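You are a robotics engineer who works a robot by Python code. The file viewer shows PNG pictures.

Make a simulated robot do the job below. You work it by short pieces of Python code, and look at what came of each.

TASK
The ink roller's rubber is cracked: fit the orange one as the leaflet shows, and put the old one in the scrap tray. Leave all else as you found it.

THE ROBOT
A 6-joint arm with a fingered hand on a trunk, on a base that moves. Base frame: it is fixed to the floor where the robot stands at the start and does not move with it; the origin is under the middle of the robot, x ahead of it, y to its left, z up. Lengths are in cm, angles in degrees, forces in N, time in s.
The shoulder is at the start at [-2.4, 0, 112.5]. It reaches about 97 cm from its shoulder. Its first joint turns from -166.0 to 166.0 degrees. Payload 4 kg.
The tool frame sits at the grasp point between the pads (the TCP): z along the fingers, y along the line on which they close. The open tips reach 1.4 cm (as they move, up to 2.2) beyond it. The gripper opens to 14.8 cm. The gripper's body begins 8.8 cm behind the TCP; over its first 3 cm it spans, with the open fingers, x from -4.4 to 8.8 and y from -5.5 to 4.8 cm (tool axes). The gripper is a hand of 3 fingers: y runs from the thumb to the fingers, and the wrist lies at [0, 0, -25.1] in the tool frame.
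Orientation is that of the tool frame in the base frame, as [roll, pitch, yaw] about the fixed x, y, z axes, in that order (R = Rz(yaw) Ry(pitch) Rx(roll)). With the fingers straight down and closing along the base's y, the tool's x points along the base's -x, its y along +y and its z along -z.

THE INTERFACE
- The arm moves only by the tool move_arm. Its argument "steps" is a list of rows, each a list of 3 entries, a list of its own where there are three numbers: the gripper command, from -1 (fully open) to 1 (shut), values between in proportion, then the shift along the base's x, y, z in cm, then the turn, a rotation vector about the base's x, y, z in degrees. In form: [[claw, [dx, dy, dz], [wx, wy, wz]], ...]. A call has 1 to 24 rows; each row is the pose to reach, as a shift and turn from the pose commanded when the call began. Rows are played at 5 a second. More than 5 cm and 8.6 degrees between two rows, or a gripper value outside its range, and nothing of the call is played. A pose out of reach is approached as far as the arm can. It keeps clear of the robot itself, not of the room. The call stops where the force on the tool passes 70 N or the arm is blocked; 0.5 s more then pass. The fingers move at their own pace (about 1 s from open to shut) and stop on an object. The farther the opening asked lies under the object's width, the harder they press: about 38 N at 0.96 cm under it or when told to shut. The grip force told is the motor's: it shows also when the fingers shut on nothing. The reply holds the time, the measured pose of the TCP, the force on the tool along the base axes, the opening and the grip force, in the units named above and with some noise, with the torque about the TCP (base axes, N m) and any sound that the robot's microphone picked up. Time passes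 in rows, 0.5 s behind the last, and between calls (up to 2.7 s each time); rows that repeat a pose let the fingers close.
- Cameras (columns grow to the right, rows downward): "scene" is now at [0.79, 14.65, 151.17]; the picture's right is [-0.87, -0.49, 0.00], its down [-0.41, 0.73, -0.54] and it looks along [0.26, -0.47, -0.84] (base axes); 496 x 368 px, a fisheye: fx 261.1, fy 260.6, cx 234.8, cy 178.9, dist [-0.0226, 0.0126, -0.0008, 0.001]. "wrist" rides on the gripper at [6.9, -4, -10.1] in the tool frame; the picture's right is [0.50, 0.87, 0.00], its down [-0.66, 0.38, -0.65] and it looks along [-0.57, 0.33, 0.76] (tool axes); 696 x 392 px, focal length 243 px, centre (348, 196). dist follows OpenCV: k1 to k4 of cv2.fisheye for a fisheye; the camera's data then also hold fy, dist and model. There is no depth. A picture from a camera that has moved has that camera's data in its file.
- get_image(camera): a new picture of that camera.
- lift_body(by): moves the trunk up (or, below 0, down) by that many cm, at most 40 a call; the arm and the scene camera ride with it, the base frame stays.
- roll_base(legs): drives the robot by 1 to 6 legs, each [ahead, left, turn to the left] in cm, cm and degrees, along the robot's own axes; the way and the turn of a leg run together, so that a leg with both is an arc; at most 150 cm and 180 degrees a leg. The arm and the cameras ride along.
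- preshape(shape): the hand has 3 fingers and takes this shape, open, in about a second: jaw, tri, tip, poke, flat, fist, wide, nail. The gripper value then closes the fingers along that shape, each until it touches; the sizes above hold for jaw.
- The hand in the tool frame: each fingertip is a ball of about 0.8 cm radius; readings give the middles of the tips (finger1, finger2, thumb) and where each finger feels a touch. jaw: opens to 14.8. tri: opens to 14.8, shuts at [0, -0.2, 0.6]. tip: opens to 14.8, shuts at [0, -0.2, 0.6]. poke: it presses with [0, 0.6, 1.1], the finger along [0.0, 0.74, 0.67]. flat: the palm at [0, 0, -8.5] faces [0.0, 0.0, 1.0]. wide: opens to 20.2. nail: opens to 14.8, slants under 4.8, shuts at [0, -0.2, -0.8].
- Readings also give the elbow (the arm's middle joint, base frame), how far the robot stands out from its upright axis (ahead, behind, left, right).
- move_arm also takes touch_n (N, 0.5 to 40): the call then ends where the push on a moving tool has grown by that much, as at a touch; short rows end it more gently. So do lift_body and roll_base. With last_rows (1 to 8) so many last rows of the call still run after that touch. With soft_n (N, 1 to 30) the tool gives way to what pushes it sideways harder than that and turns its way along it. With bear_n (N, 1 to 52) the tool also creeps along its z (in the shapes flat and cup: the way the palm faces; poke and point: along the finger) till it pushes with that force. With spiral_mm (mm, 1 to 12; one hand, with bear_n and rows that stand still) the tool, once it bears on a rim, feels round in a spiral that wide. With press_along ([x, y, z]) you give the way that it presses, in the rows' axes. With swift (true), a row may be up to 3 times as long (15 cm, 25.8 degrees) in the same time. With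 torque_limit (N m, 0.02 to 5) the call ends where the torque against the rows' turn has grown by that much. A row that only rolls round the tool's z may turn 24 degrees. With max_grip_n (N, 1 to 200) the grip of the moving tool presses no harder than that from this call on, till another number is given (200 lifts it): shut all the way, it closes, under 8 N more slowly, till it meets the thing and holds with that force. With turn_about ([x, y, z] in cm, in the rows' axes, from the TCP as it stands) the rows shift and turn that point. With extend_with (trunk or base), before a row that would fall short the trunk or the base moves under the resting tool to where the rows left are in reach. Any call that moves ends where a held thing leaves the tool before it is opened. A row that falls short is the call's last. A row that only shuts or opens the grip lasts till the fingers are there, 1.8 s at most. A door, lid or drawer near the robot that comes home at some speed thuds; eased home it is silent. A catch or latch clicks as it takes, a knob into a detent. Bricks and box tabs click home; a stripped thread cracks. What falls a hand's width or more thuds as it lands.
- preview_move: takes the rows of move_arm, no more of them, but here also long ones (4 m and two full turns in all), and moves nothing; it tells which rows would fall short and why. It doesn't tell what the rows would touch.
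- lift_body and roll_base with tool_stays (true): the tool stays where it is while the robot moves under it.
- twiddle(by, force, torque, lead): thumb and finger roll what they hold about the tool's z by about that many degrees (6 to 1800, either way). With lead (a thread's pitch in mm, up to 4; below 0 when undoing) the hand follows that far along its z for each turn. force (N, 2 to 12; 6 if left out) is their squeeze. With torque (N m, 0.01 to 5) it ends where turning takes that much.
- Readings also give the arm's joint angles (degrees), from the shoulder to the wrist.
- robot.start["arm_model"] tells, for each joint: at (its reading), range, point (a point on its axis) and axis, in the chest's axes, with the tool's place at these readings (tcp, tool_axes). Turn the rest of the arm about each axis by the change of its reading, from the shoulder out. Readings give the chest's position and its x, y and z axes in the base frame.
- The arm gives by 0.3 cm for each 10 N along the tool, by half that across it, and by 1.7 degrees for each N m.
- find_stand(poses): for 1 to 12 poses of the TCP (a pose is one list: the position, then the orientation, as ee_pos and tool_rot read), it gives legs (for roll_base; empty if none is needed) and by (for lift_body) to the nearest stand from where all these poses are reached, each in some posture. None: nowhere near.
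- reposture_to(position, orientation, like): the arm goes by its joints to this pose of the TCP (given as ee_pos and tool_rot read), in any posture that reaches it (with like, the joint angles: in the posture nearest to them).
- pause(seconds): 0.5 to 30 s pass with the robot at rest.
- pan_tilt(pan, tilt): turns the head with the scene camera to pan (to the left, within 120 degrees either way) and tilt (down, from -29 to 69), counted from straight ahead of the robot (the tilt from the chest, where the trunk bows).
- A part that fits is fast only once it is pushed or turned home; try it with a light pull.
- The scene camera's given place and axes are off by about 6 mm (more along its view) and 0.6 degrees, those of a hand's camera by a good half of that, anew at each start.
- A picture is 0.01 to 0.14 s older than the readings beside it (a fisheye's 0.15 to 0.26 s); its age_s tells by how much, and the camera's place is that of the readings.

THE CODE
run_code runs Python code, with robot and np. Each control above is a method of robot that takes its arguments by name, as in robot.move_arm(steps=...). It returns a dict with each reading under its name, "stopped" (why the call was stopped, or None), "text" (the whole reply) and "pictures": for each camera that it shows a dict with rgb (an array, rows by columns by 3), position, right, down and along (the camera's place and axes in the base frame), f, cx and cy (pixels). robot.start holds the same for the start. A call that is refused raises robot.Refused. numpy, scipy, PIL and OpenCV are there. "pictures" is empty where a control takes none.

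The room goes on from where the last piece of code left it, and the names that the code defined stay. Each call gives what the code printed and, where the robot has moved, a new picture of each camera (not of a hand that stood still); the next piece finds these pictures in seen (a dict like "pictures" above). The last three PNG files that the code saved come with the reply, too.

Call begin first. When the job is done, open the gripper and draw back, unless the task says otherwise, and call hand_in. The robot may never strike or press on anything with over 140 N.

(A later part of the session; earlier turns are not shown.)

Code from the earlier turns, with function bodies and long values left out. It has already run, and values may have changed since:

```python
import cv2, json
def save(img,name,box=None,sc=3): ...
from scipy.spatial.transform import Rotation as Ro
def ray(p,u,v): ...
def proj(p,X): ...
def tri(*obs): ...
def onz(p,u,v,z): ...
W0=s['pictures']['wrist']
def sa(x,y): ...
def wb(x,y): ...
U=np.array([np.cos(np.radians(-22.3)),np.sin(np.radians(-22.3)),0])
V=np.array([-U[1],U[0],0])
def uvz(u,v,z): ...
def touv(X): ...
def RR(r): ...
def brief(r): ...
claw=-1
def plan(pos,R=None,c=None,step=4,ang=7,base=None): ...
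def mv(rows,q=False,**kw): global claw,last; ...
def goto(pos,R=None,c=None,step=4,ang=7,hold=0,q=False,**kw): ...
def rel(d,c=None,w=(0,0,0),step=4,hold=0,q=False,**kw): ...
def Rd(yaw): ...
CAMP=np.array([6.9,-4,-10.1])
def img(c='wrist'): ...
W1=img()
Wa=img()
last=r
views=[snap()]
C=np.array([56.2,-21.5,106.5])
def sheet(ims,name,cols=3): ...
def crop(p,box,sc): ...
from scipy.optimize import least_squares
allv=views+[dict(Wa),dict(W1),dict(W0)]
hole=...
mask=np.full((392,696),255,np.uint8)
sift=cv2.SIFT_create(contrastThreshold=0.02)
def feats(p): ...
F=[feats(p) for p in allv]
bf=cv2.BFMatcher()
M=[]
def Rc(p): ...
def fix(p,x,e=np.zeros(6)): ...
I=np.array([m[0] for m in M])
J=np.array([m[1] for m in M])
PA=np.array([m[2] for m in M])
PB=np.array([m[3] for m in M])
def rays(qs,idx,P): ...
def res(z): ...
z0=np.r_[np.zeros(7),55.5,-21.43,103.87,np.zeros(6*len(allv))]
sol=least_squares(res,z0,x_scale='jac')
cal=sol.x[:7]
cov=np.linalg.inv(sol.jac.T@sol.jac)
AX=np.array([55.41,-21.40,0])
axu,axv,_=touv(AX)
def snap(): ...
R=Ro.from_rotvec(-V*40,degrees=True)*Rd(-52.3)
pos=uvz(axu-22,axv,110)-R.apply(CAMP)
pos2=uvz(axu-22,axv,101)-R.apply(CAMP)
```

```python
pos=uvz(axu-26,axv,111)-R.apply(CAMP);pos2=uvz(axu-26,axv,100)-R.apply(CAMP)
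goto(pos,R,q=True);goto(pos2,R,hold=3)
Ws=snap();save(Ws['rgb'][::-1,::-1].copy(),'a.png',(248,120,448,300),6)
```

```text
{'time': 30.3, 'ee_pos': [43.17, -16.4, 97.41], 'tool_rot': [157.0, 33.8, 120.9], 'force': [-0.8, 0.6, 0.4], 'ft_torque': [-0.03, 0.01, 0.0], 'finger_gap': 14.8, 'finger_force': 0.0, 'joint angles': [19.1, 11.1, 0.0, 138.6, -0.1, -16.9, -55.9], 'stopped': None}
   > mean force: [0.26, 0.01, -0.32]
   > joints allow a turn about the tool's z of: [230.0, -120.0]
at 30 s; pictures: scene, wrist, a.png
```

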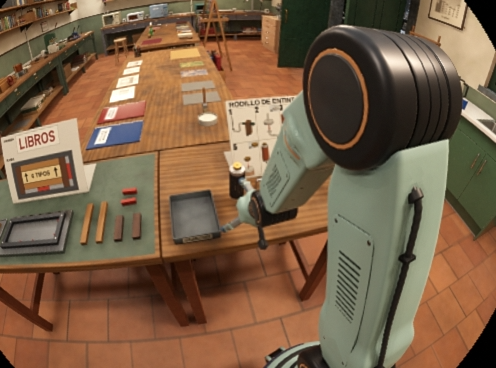

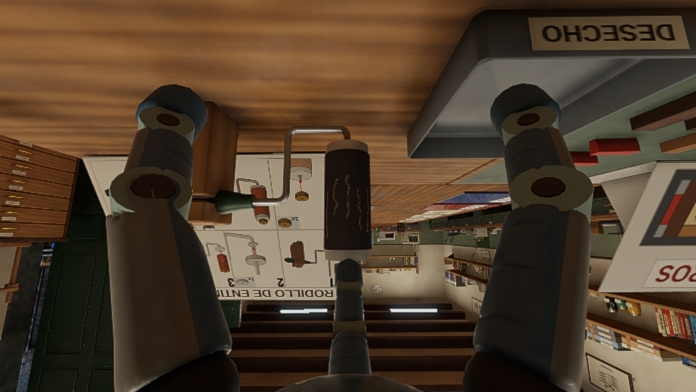

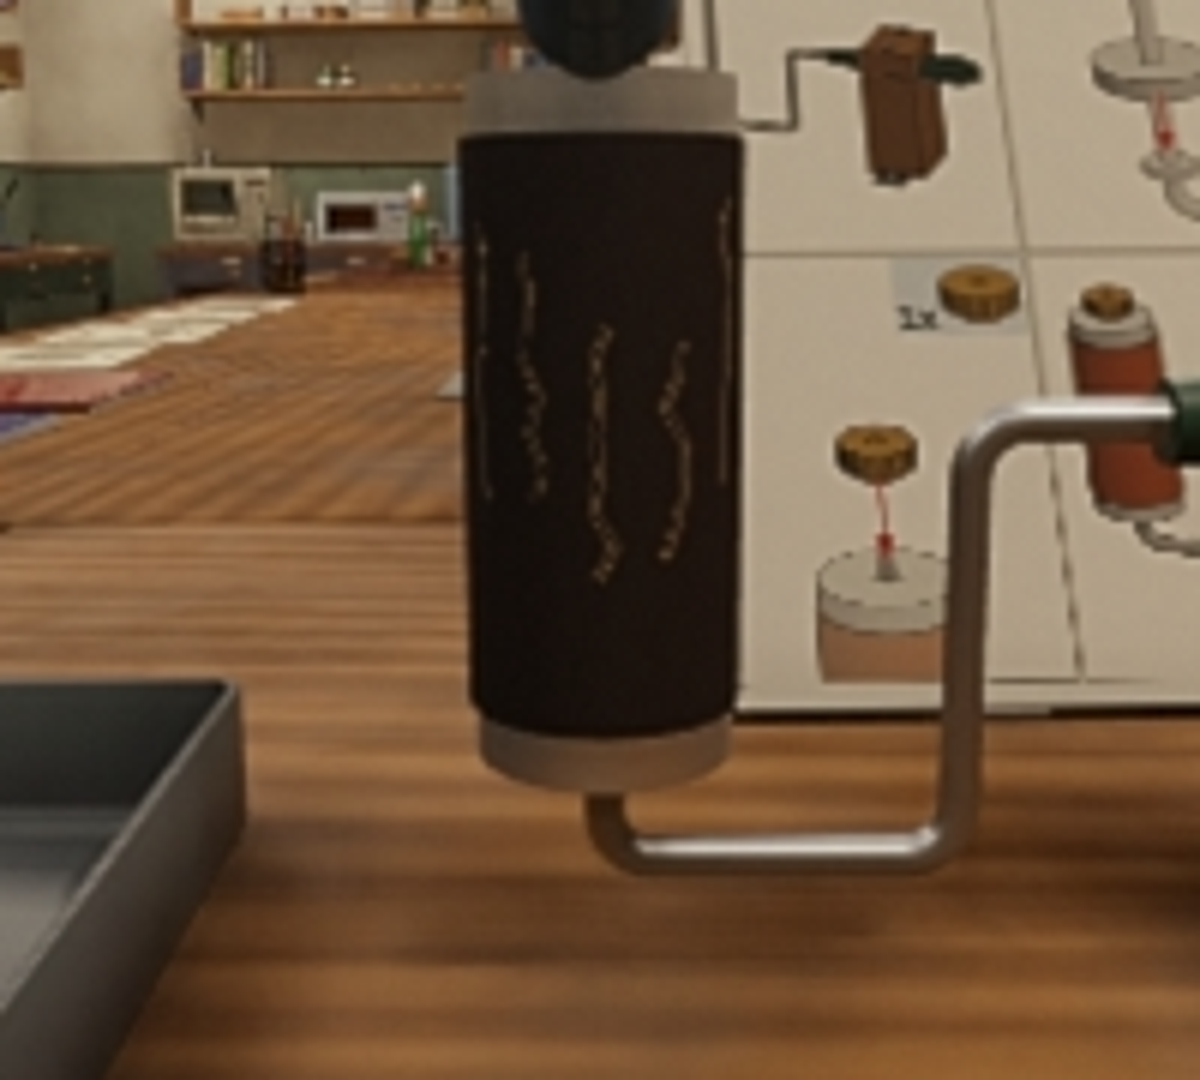

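```python
goto(pos2+[0,0,3.6]+1.5*U,R,hold=3)
Ws2=snap();save(Ws2['rgb'][::-1,::-1].copy(),'a.png',(298,130,398,220),12)
def onu(p,u,v,uu):
    o,d=ray(p,u,v);return touv(o+d*(uu-o@U)/(d@U))
def f(x,y):return (Ws,696-(248+x/6),392-(120+y/6))
for n,(x,y,uu) in dict(wtopL=(468,74,axu),wtopR=(737,74,axu),rtopL=(460,138,axu),rtopR=(745,138,axu),rtopF=(600,132,axu-2.4),rbotF=(603,738,axu-2.4),wbotF=(603,793,axu-2.3),rodL=(585,800,axu),rodR=(622,800,axu),rL=(470,690,axu),rR=(738,690,axu)).items():print(n,onu(*f(x,y),uu))
```

```text
{'time': 31.1, 'ee_pos': [44.29, -16.75, 100.83], 'tool_rot': [157.0, 33.8, 120.4], 'force': [-0.3, -0.5, 0.5], 'ft_torque': [0.05, -0.02, 0.03], 'finger_gap': 14.8, 'finger_force': 0.0, 'joint angles': [19.2, 6.8, 0.0, 135.6, 1.5, -9.5, -57.1], 'stopped': None}
   > mean force: [-0.17, 0.19, 0.23]
   > joints allow a turn about the tool's z of: [230.0, -120.0]
wtopL [ 59.39   3.5  102.18]
wtopR [ 59.39  -1.15 102.14]
rtopL [ 59.39   3.67 101.1 ]
rtopR [ 59.39  -1.3  101.06]
rtopF [ 56.99   1.21 101.05]
rbotF [56.99  1.23 91.02]
wbotF [57.09  1.24 90.  ]
rodL [59.39  1.59 88.92]
rodR [59.39  0.9  88.91]
rL [59.39  3.71 91.08]
rR [59.39 -1.26 91.05]
at 31 s; pictures: scene, wrist, a.png
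```

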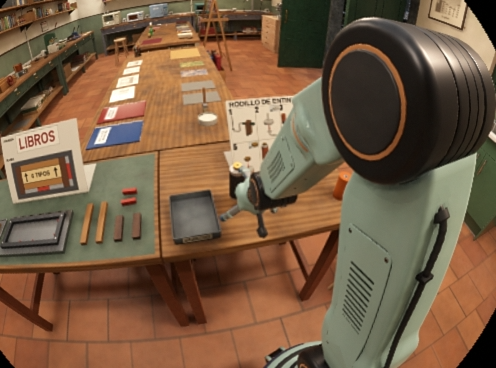

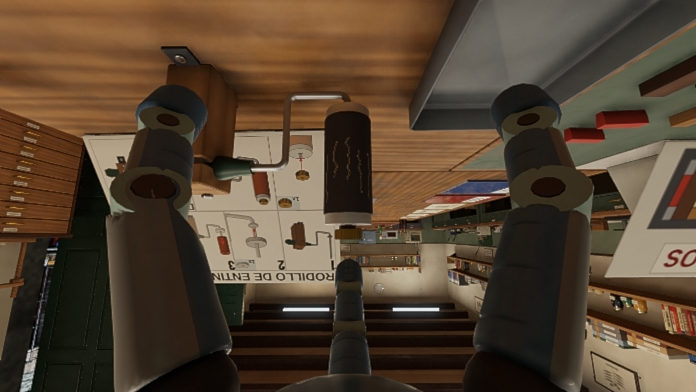

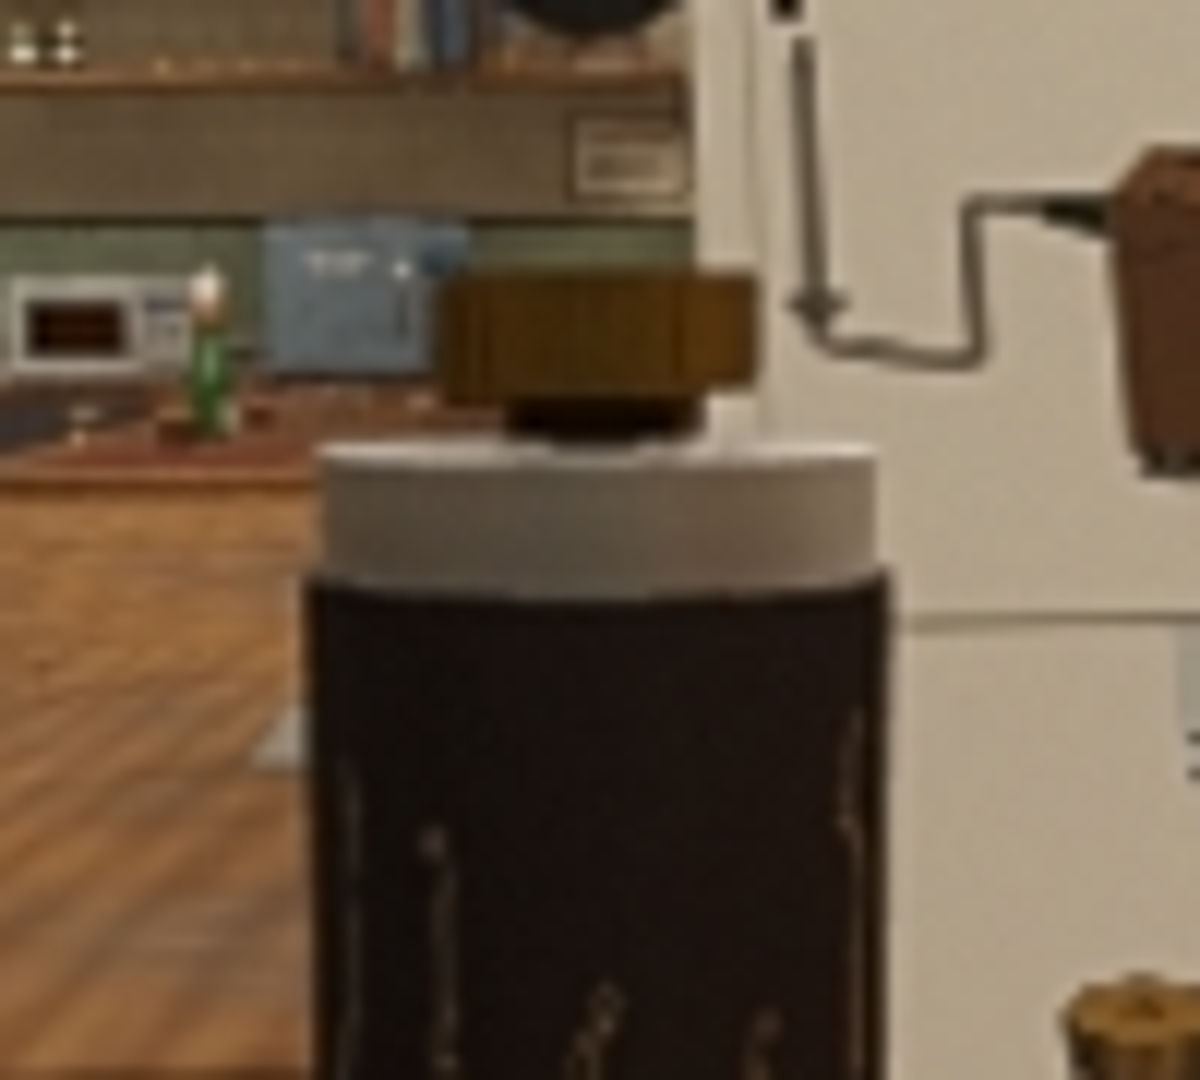

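```python
def f(x,y):return (Ws2,696-(298+x/12),392-(130+y/12))
for n,(x,y,uu) in dict(nutTL=(440,278,axu),nutTR=(758,274,axu),nutBR=(758,386,axu),neckL=(505,430,axu),neckR=(705,430,axu),wL=(320,453,axu),wR=(877,448,axu),rR=(890,568,axu)).items():print(n,onu(*f(x,y),uu))
goto(pos2+[0,0,14],R,q=True)
goto(uvz(50,16,112),Rd(-52.3),hold=3);Wt=snap()
goto(uvz(52,-37,108),Rd(-52.3),hold=3);Wo=snap()
save(Wt['rgb'],'a.png',None,2);save(Wo['rgb'],'b.png',(248,20,448,220),5)
```

```text
nutTL [ 59.39   2.46 103.64]
nutTR [ 59.39  -0.22 103.66]
nutBR [ 59.39  -0.23 102.72]
neckL [ 59.39   1.92 102.36]
neckR [ 59.39   0.22 102.36]
wL [ 59.39   3.5  102.18]
wR [ 59.39  -1.24 102.2 ]
rR [ 59.39  -1.36 101.18]
{'time': 34.2, 'ee_pos': [51.9, -4.27, 111.95], 'tool_rot': [-179.9, 0.0, 127.8], 'force': [0.0, 0.0, -0.1], 'ft_torque': [0.02, 0.0, 0.03], 'finger_gap': 14.8, 'finger_force': 0.1, 'joint angles': [4.8, 19.8, 0.0, 80.6, 0.6, 72.2, -42.8], 'stopped': None}
   > mean force: [0.17, 0.28, 0.09]
   > joints allow a turn about the tool's z of: [210.0, -130.0]
{'time': 37.8, 'ee_pos': [33.98, -53.97, 108.08], 'tool_rot': [-179.8, -0.1, 128.0], 'force': [0.1, 0.3, -0.9], 'ft_torque': [0.0, 0.01, 0.0], 'finger_gap': 14.8, 'finger_force': 0.1, 'joint angles': [58.2, 43.9, 0.0, 51.0, 6.4, 81.2, -96.8], 'stopped': None}
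   > mean force: [-0.46, -0.51, 0.08]
   > joints allow a turn about the tool's z of: [270.0, -70.0]
at 38 s; pictures: scene, wrist, a.png, b.png
```

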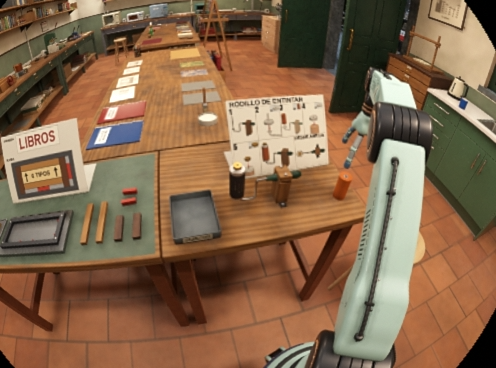

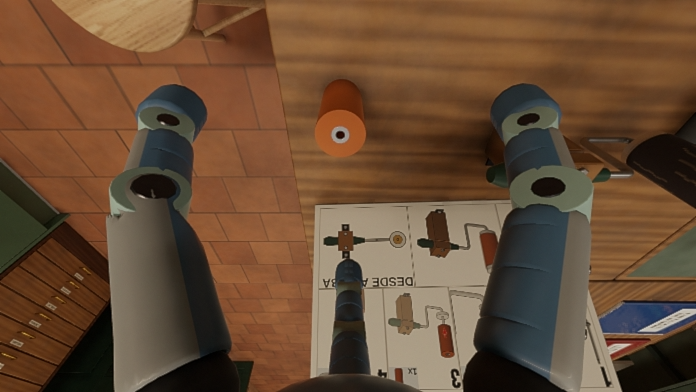

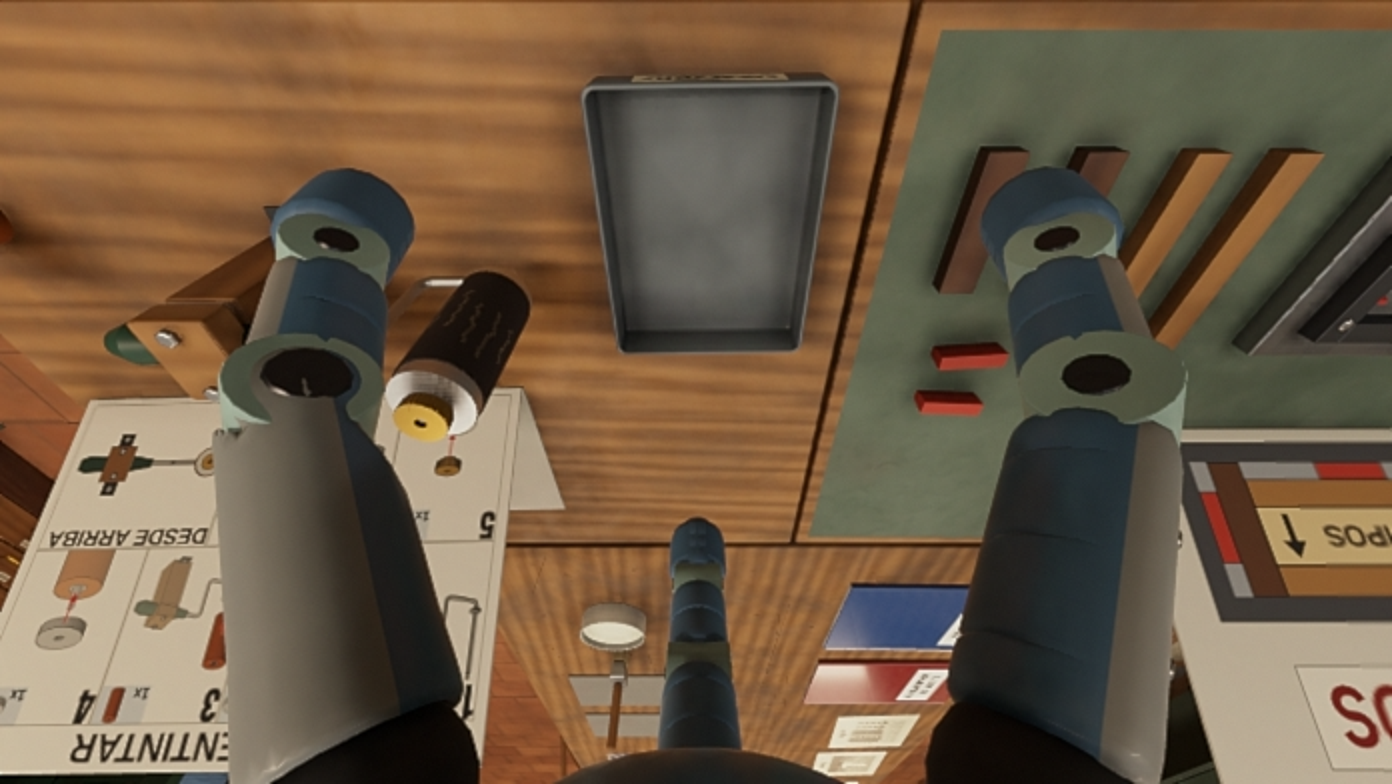

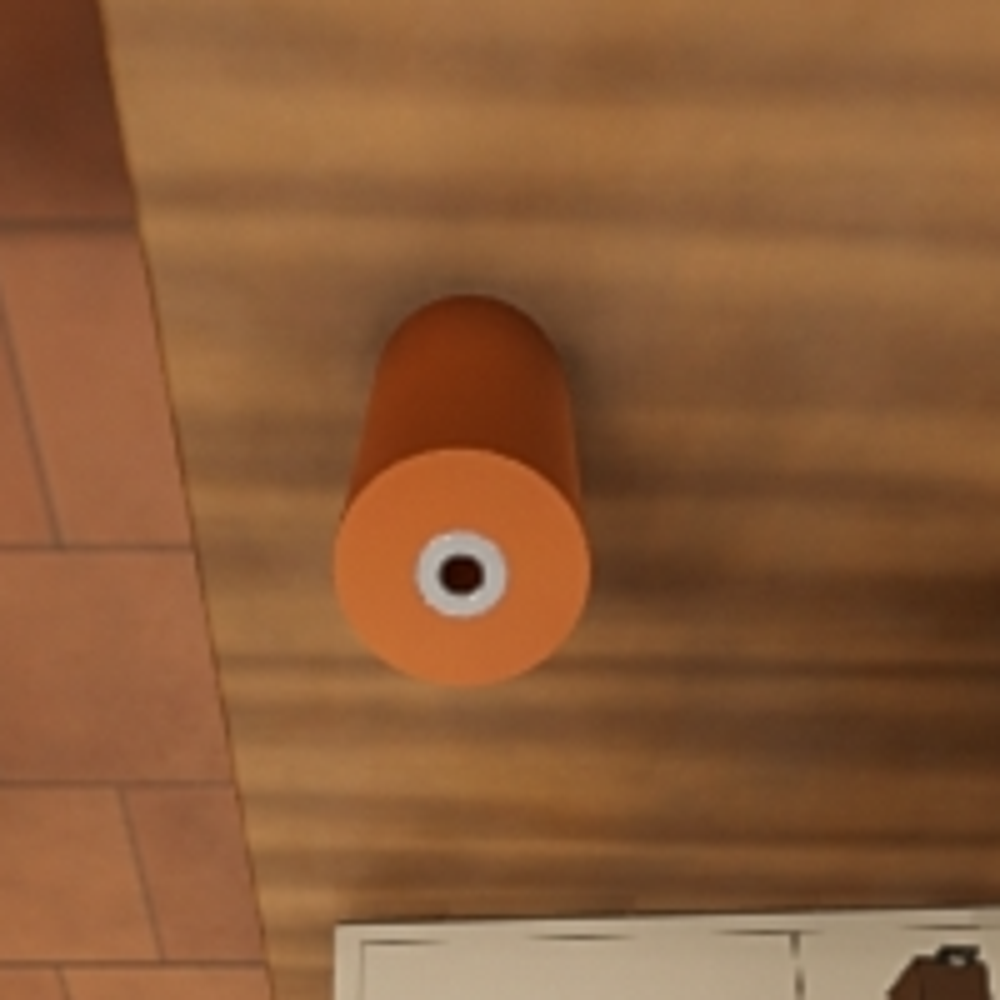

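```python
print('orange',touv(onz(Wo,248+462/5,20+574/5,95.3)))
for x,y in [(585,88),(838,82),(802,350),(620,352)]:print('tray',touv(onz(Wt,x/2,y/2,89.0)))
goto(uvz(52,-30,112),q=True)
goto(AX+[0,0,110],Rd(-52.3),q=True)
last=robot.preshape(shape='tip');brief(last)
FT={}
for c in [-0.5,0,0.2,0.35,0.5,0.65,0.8]:
    r=mv([[c,[0,0,0],[0,0,0]]]*3,q=True);print(c,r['finger_gap'],r['fingertips']);FT[c]=(r['finger_gap'],r['fingertips'])
r=mv([[0.65,[0,0,0],[0,0,0]]]*3)
```

```text
orange [ 55.1  -37.81  95.3 ]
tray [46.41  9.18 89.  ]
tray [46.1 23.9 89. ]
tray [65.14 24.52 89.  ]
tray [65.35  9.32 89.  ]
{'time': 42.0, 'ee_pos': [55.74, -21.41, 109.89], 'tool_rot': [179.9, 0.0, 127.8], 'force': [-1.0, 0.1, 0.2], 'ft_torque': [0.01, -0.01, -0.04], 'finger_gap': 14.8, 'finger_force': 0.0, 'joint angles': [21.5, 33.8, 0.0, 61.1, 3.0, 78.1, -59.8], 'stopped': None}
-0.5 10.99 [[5.4, 3.13, 0.6], [-5.47, 3.23, 0.56], [0.09, -6.41, 0.62]]
0 7.33 [[3.98, 2.26, 0.6], [-3.89, 2.33, 0.48], [0.01, -4.38, 0.58]]
0.2 5.86 [[3.22, 1.92, 0.59], [-3.24, 1.92, 0.63], [0.02, -3.67, 0.65]]
0.35 4.76 [[2.7, 1.55, 0.46], [-2.73, 1.55, 0.46], [0.01, -3.11, 0.64]]
0.5 3.73 [[2.23, 1.31, 0.48], [-2.17, 1.39, 0.55], [-0.08, -2.63, 0.57]]
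0.65 2.52 [[1.66, 0.93, 0.66], [-1.76, 1.05, 0.51], [0.0, -2.07, 0.54]]
0.8 1.3 [[1.25, 0.65, 0.63], [-1.22, 0.68, 0.53], [0.01, -1.51, 0.5]]
{'time': 53.1, 'ee_pos': [55.74, -21.41, 109.89], 'tool_rot': [179.9, 0.0, 127.8], 'force': [0.5, 0.1, 0.2], 'ft_torque': [0.01, 0.01, 0.0], 'finger_gap': 2.5, 'finger_force': 0.1, 'joint angles': [21.5, 33.8, 0.0, 61.1, 3.0, 78.1, -59.7], 'stopped': None}
   > mean force: [-0.1, -0.12, 0.07]
   > joints allow a turn about the tool's z of: [230.0, -110.0]
at 53 s; pictures: scene, wrist
```

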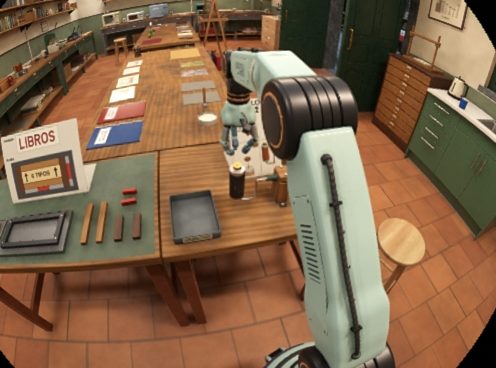

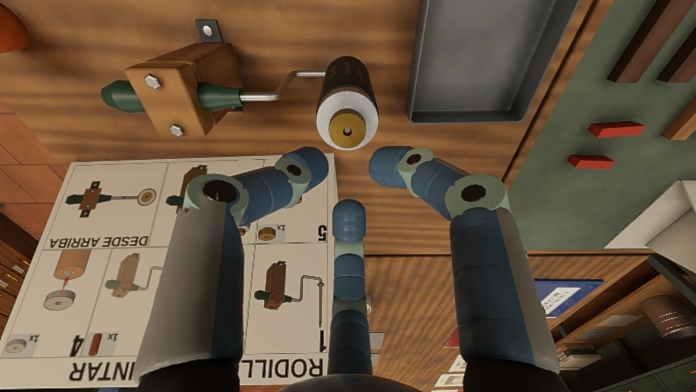

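```python
def cg(gap):return float(1-gap/7.4)
def err(pos,R):return np.array(pos,float)-last['ee_pos'],(R*RR(last).inv()).as_rotvec(degrees=True)
def servo(pos,R,c=None,tol=0.05,atol=0.25,n=6,v=False,**kw):
    for i in range(n):
        d,w=err(pos,R)
        if v:print('  err',d.round(2),w.round(2))
        if np.abs(d).max()<=tol and np.abs(w).max()<=atol and i>0:break
        r=goto(pos,R,c,step=2,hold=1,q=True,**kw)
        if r['stopped']:break
    d,w=err(pos,R);print('servo err',d.round(2),w.round(2),'F',last['force'],'n',i)
R0=Rd(-52.3)
servo(AX+[0,0,106],R0,cg(4.2),v=True)
p=snap();save(p['rgb'],'a.png',(268,90,428,250),6);print((proj(p,AX+[0,0,103.65])-[268,90])*6)
```

```text
err [-0.33  0.01 -3.89] [-0.06  0.08 -0.1 ]
  err [ 0.15  0.08 -0.03] [-0.06  0.08 -0.1 ]
  err [-0.03 -0.09 -0.01] [-0.14  0.02  0.4 ]
  err [ 0.03 -0.04  0.  ] [-0.22 -0.04 -0.2 ]
servo err [ 0.03 -0.04  0.  ] [-0.22 -0.04 -0.2 ] F [0.2, 0.0, -0.6] n 3
[491.1507902  442.02463514]
at 55 s; pictures: scene, wrist, a.png
```

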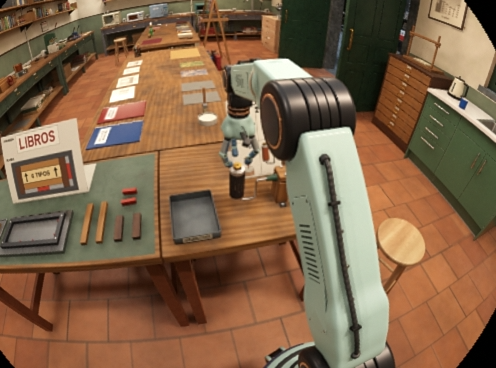

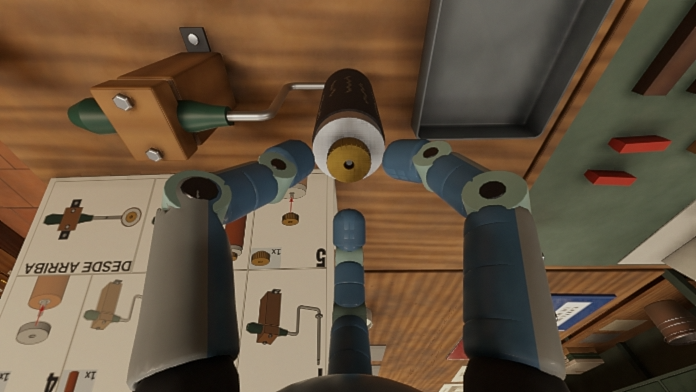

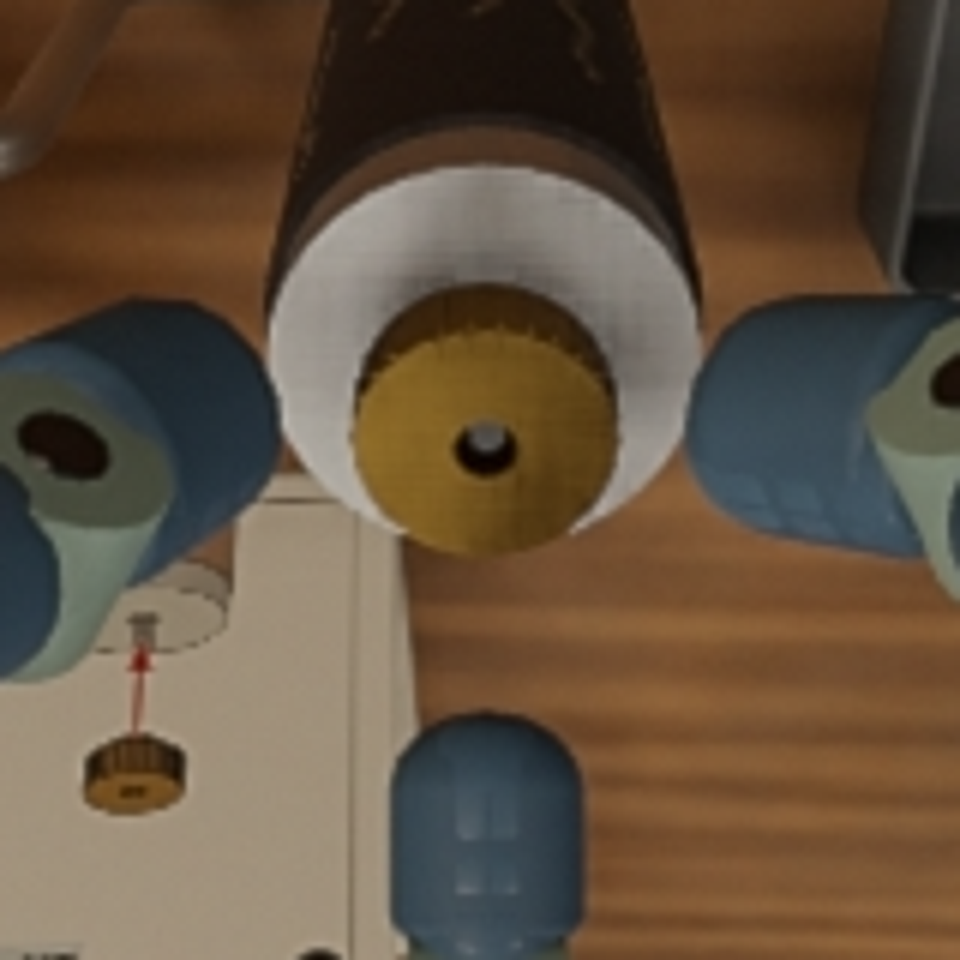

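```python
servo(AX+[0,0,103.8],R0,cg(4.0),touch_n=4)
r=mv([[1,[0,0,0],[0,0,0]]]*5,max_grip_n=7);print(r['text'])
Pn0=snap();save(Pn0['rgb'],'a.png',(268,100,428,260),6)
```

```text
servo err [0.   0.01 0.05] [-0.24 -0.18 -0.1 ] F [0.1, -0.7, -0.2] n 5
{'time': 61.6, 'ee_pos': [55.4, -21.43, 103.71], 'tool_rot': [180.0, -0.3, 127.8], 'force': [-0.2, 0.1, -0.5], 'ft_torque': [0.02, -0.03, -0.03], 'finger_gap': 2.18, 'finger_force': 6.3, 'joint angles': [21.3, 35.2, 0.0, 68.6, 3.1, 69.2, -60.0], 'stopped': None}
   > mean force: [-0.17, -0.27, 0.13]
   > touch: [[1.06, 0.62, 0.64], [-1.19, 0.64, 0.6], [0.1, -1.12, 0.64]]
   > joints allow a turn about the tool's z of: [230.0, -110.0]
time: 61.6
ee_pos: [55.4, -21.43, 103.71]
tool_rot: [180.0, -0.3, 127.8]
force: [-0.2, 0.1, -0.5]
mean force: [-0.17, -0.27, 0.13]
ft_torque: [0.02, -0.03, -0.03]
finger_gap: 2.18
finger_force: 6.3
shape: tip
fingertips: [[1.52, 0.99, 0.6], [-1.67, 0.89, 0.56], [0.02, -1.82, 0.51]]
touch: [[1.06, 0.62, 0.64], [-1.19, 0.64, 0.6], [0.1, -1.12, 0.64]]
joint angles: [21.3, 35.2, 0.0, 68.6, 3.1, 69.2, -60.0]
elbow: [24.19, -9.05, 137.55]
joints allow a turn about the tool's z of: [230.0, -110.0]
trunk travel left (down, up): [-27.5, 4.2]
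robot x, y, heading: [0.12, -0.27, -0.1]
stands out: [61.4, 27.8, 36.2, 26.6]
chest position: [-5.38, -0.04, 112.98]
chest axes: [[0.9912, 0.0, -0.1324], [0.0, 1.0, 0.0001], [0.1324, -0.0001, 0.9912]]
head pan, tilt: [-35.0, 42.0]
at 62 s; pictures: scene, wrist, a.png
```

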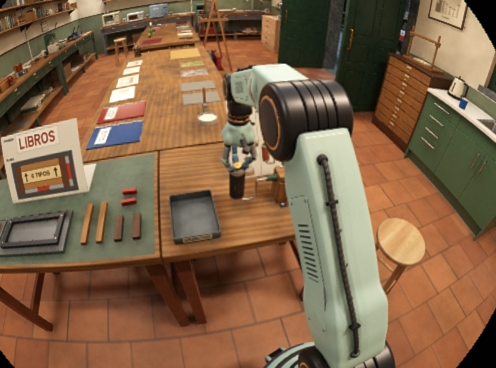

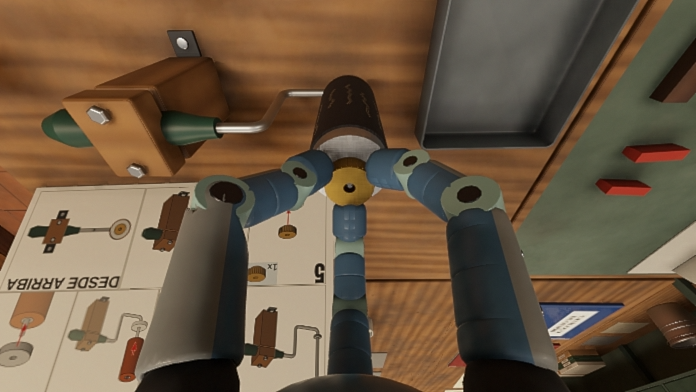

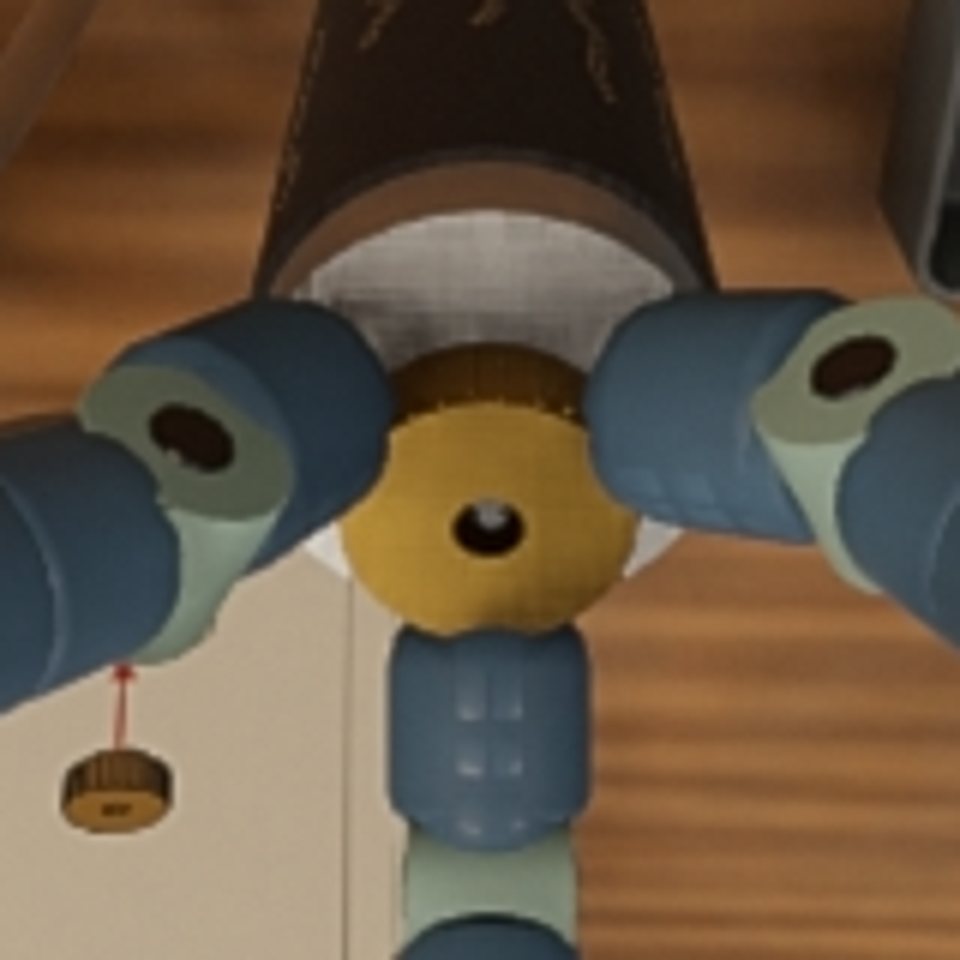

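```python
last=robot.twiddle(by=-360,force=6,lead=-1.0);brief(last)
p=snap();save(p['rgb'],'a.png',(268,100,428,260),6)
```

```text
{'time': 121.2, 'ee_pos': [55.42, -21.53, 103.87], 'tool_rot': [-179.9, -0.1, 79.2], 'force': [0.4, -0.7, 0.9], 'ft_torque': [0.01, -0.02, 0.01], 'finger_gap': 3.03, 'finger_force': 0.1, 'joint angles': [21.3, 35.4, 0.0, 68.2, 3.0, 69.4, -11.4], 'stopped': None}
   > mean force: [0.14, 0.1, 0.28]
   > fingers rolled: -360.0
   > strokes: 8
at 121 s; pictures: scene, wrist, a.png
```

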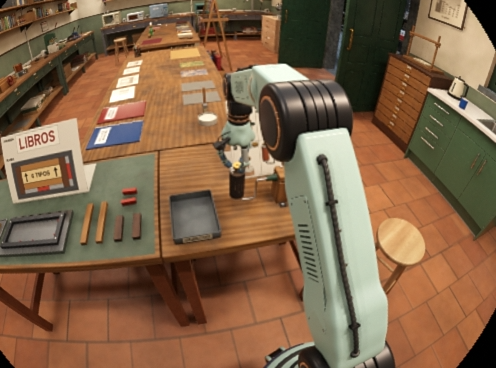

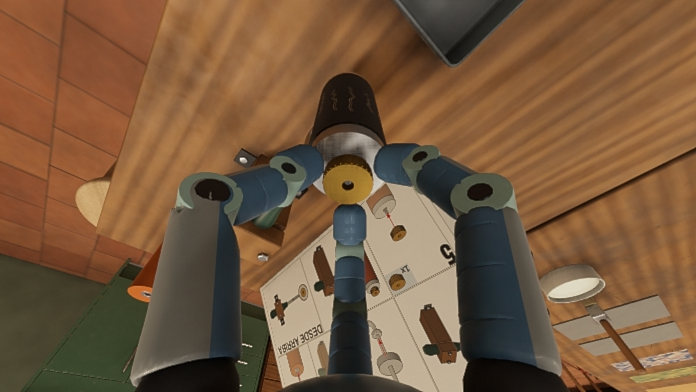

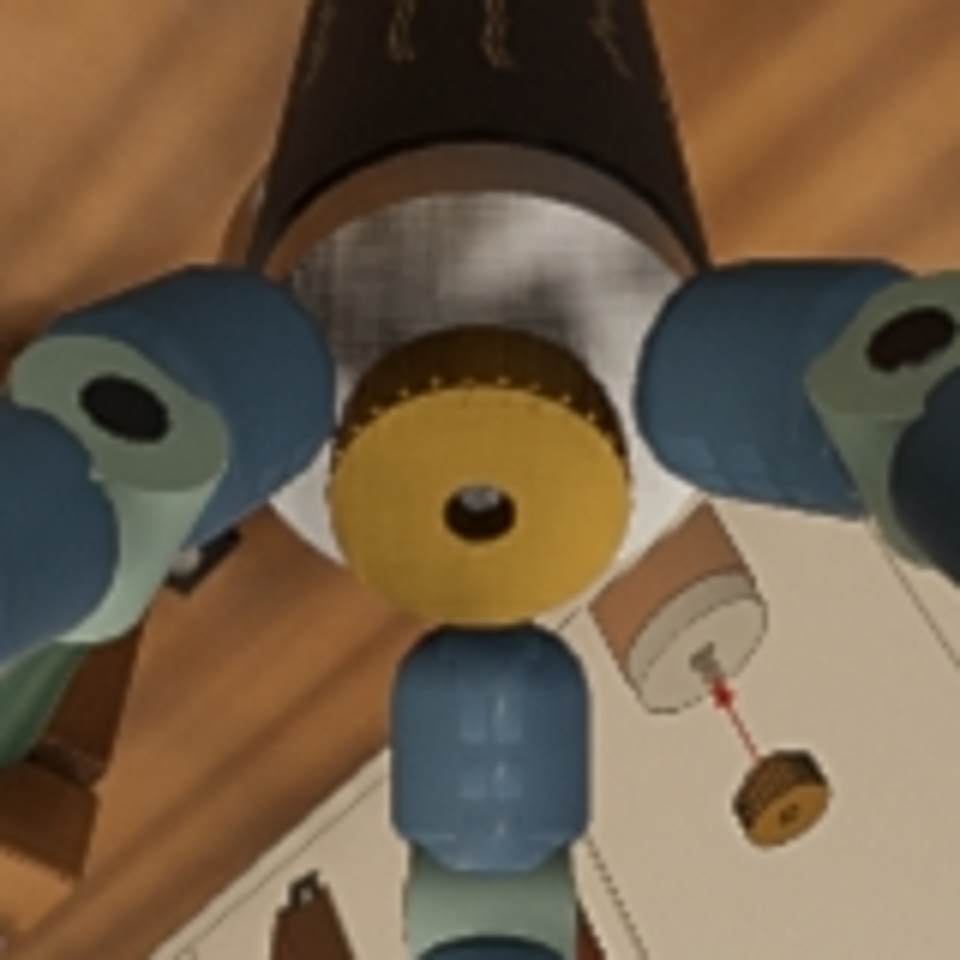

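```python
import time;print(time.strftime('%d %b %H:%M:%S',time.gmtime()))
def zon(p,u,v,ax=None):
    ax=AX if ax is None else ax
    o,d=ray(p,u,v);t=((ax-o)[:2]@d[:2])/(d[:2]@d[:2]);X=o+t*d;return X.round(2)
print(zon(Pn0,268+488/6,100+528/6),zon(Pn0,268+490/6,100+513/6),zon(p,268+480/6,100+513/6),zon(p,268+481/6,100+493/6))
servo(AX+[0,0,103.87],RR(last),cg(3.4))
last=robot.twiddle(by=-720,force=6,lead=-0.8);brief(last)
p=snap();save(p['rgb'],'a.png',(268,100,428,260),6)
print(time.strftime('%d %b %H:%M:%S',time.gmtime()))
```

```text
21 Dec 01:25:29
[ 55.39 -21.44 103.56] [ 55.4  -21.42 103.34] [ 55.33 -21.43 103.78] [ 55.34 -21.43 103.49]
servo err [0.19 0.09 0.01] [0. 0. 0.] F [-0.7, 0.1, -0.3] n 5
{'time': 184.4, 'ee_pos': [55.36, -21.34, 103.88], 'tool_rot': [179.8, -0.3, 79.5], 'force': [0.1, 0.4, -0.4], 'ft_torque': [0.02, -0.02, -0.02], 'finger_gap': 2.99, 'finger_force': 0.0, 'joint angles': [21.3, 35.0, 0.0, 68.8, 3.3, 68.9, -11.8], 'stopped': None}
   > mean force: [-0.05, -0.07, 0.05]
   > fingers rolled: -720.0
   > strokes: 6
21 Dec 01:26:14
at 184 s; pictures: scene, wrist, a.png
```

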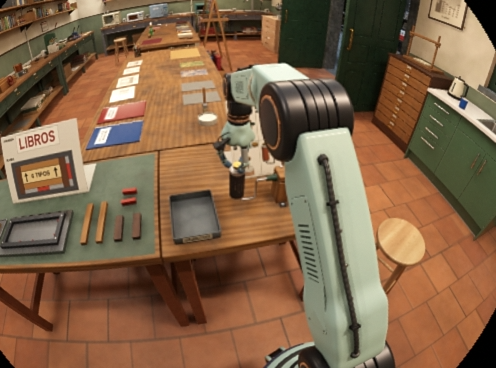

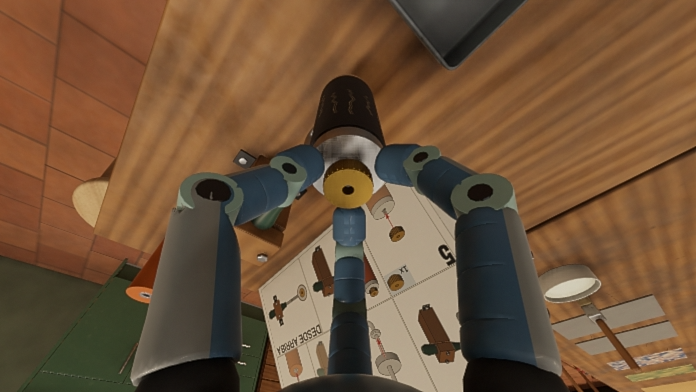

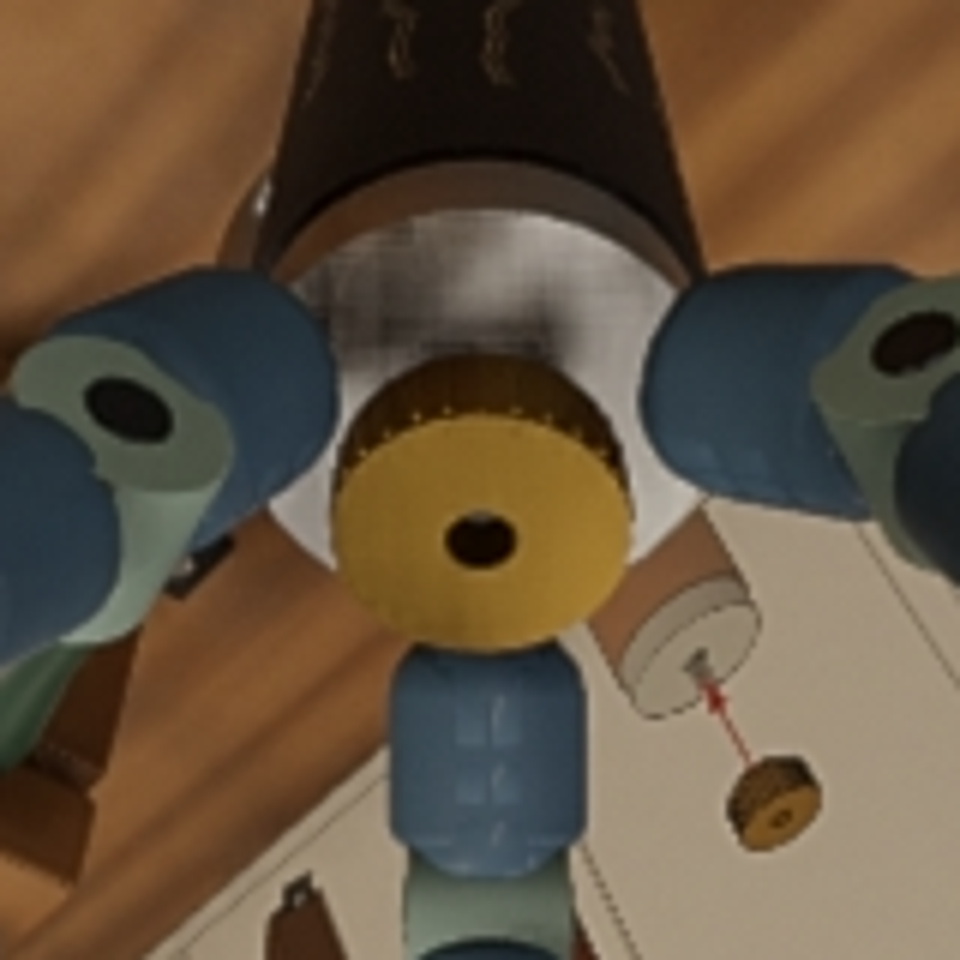

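```python
print(zon(p,268+481/6,100+541/6))
def servo(pos,R,c=None,tol=0.05,atol=0.3,n=8,v=False,**kw):
    d,w=err(pos,R)
    if np.abs(d).max()>0.4 or np.abs(w).max()>1.2 or (c is not None and c!=claw):
        r=goto(pos,R,c,step=2,hold=1,q=True,**kw)
        if r['stopped']:return
    for i in range(n):
        d,w=err(pos,R)
        if v:print('  err',d.round(2),w.round(2))
        if np.abs(d).max()<=tol and np.abs(w).max()<=atol:break
        row=[claw,(d*0.7).tolist(),(w*0.5).tolist()]
        r=mv([row]*2,q=True,**kw)
        if r['stopped']:break
    d,w=err(pos,R);print('servo err',d.round(2),w.round(2),'F',last['force'],'n',i)
R1=Rd(-100.5)
servo(AX+[0,0,104.15],R1,cg(3.5),v=True)
last=robot.twiddle(by=-1080,force=6,lead=-0.8);brief(last)
p=snap();save(p['rgb'],'a.png',(268,100,428,260),6)
```

```text
[ 55.43 -21.39 103.92]
  err [-0.17 -0.12  0.11] [ 0.18 -0.13  0.  ]
  err [ 0.15  0.08 -0.13] [ 0.18 -0.13  0.  ]
  err [0.   0.   0.14] [-0.16  0.23  0.  ]
  err [0.03 0.01 0.06] [-0.26  0.25  0.  ]
  err [-0.01 -0.09 -0.08] [ 0.1  -0.02 -0.  ]
  err [0.01 0.05 0.01] [ 0.1  -0.02 -0.  ]
  err [0.01 0.05 0.01] [ 0.1  -0.02 -0.  ]
  err [-0.06 -0.03 -0.02] [ 0.1  -0.02 -0.  ]
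servo err [-0.05 -0.02 -0.02] [ 0.1  -0.02 -0.  ] F [-0.2, 0.5, -0.9] n 7
{'time': 234.6, 'ee_pos': [55.39, -21.44, 104.71], 'tool_rot': [179.9, -0.2, -140.1], 'force': [-1.0, -0.2, -1.5], 'ft_torque': [-0.03, -0.01, 0.03], 'finger_gap': 2.02, 'finger_force': 4.4, 'joint angles': [21.3, 34.7, 0.0, 67.8, 2.8, 70.5, -152.0], 'stopped': 'it has come off its thread and is still held'}
   > touch: [[1.0, 0.65, 0.62], [-1.2, 0.54, 0.62], [-0.09, -1.23, 0.58]]
   > fingers rolled: -680.0
   > strokes: 5
   > stopped: it has come off its thread and is still held
at 235 s; pictures: scene, wrist, a.png
```

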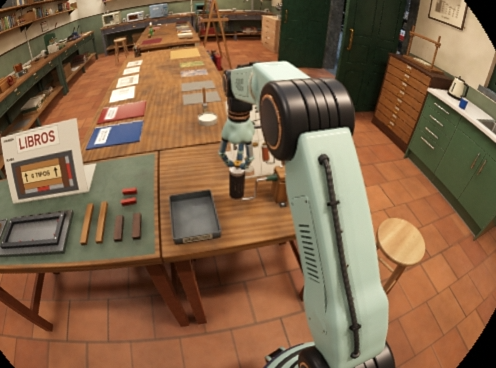

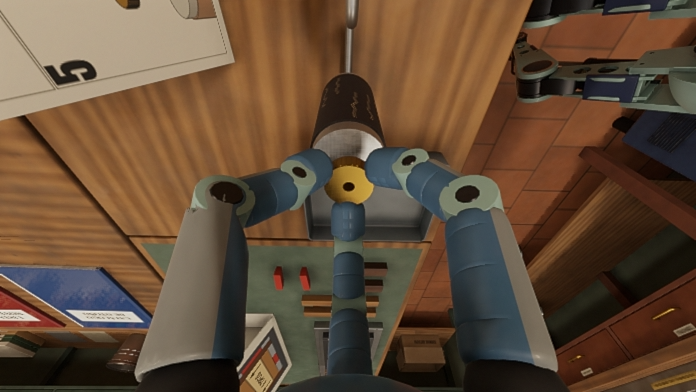

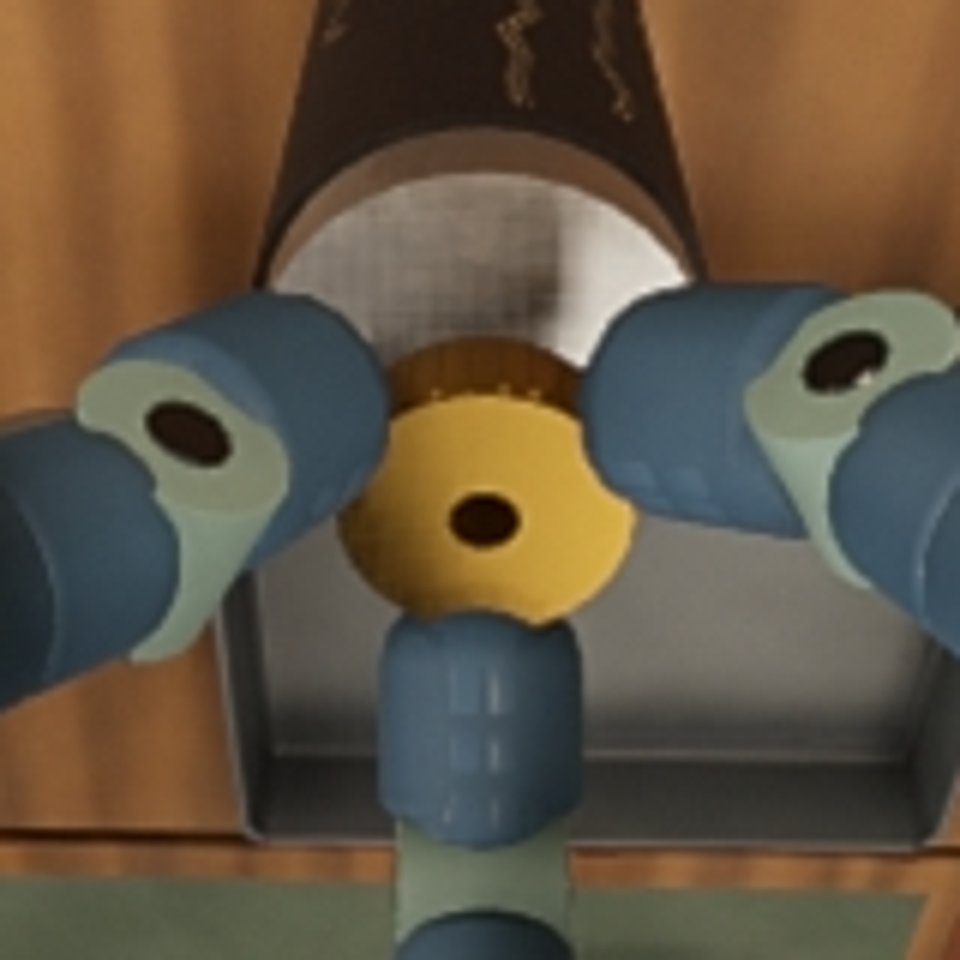

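```python
claw=1
r=mv([[1,[0,0,0],[0,0,0]]]*2+[[1,[0,0,0.3*i],[0,0,0]] for i in range(1,11)],max_grip_n=7,touch_n=6)
p=snap();save(p['rgb'],'a.png',(268,70,428,230),6)
```

```text
{'time': 237.5, 'ee_pos': [55.23, -21.39, 108.03], 'tool_rot': [179.9, -0.1, -140.1], 'force': [0.8, -0.3, -0.1], 'ft_torque': [0.0, -0.01, -0.02], 'finger_gap': 2.01, 'finger_force': 5.2, 'joint angles': [21.4, 33.4, 0.0, 65.0, 2.7, 74.6, -151.9], 'stopped': None}
   > touch: [[0.95, 0.82, 0.6], [-1.3, 0.57, 0.6], [-0.11, -1.3, 0.54]]
   > joints allow a turn about the tool's z of: [320.0, -20.0]
at 238 s; pictures: scene, wrist, a.png
```

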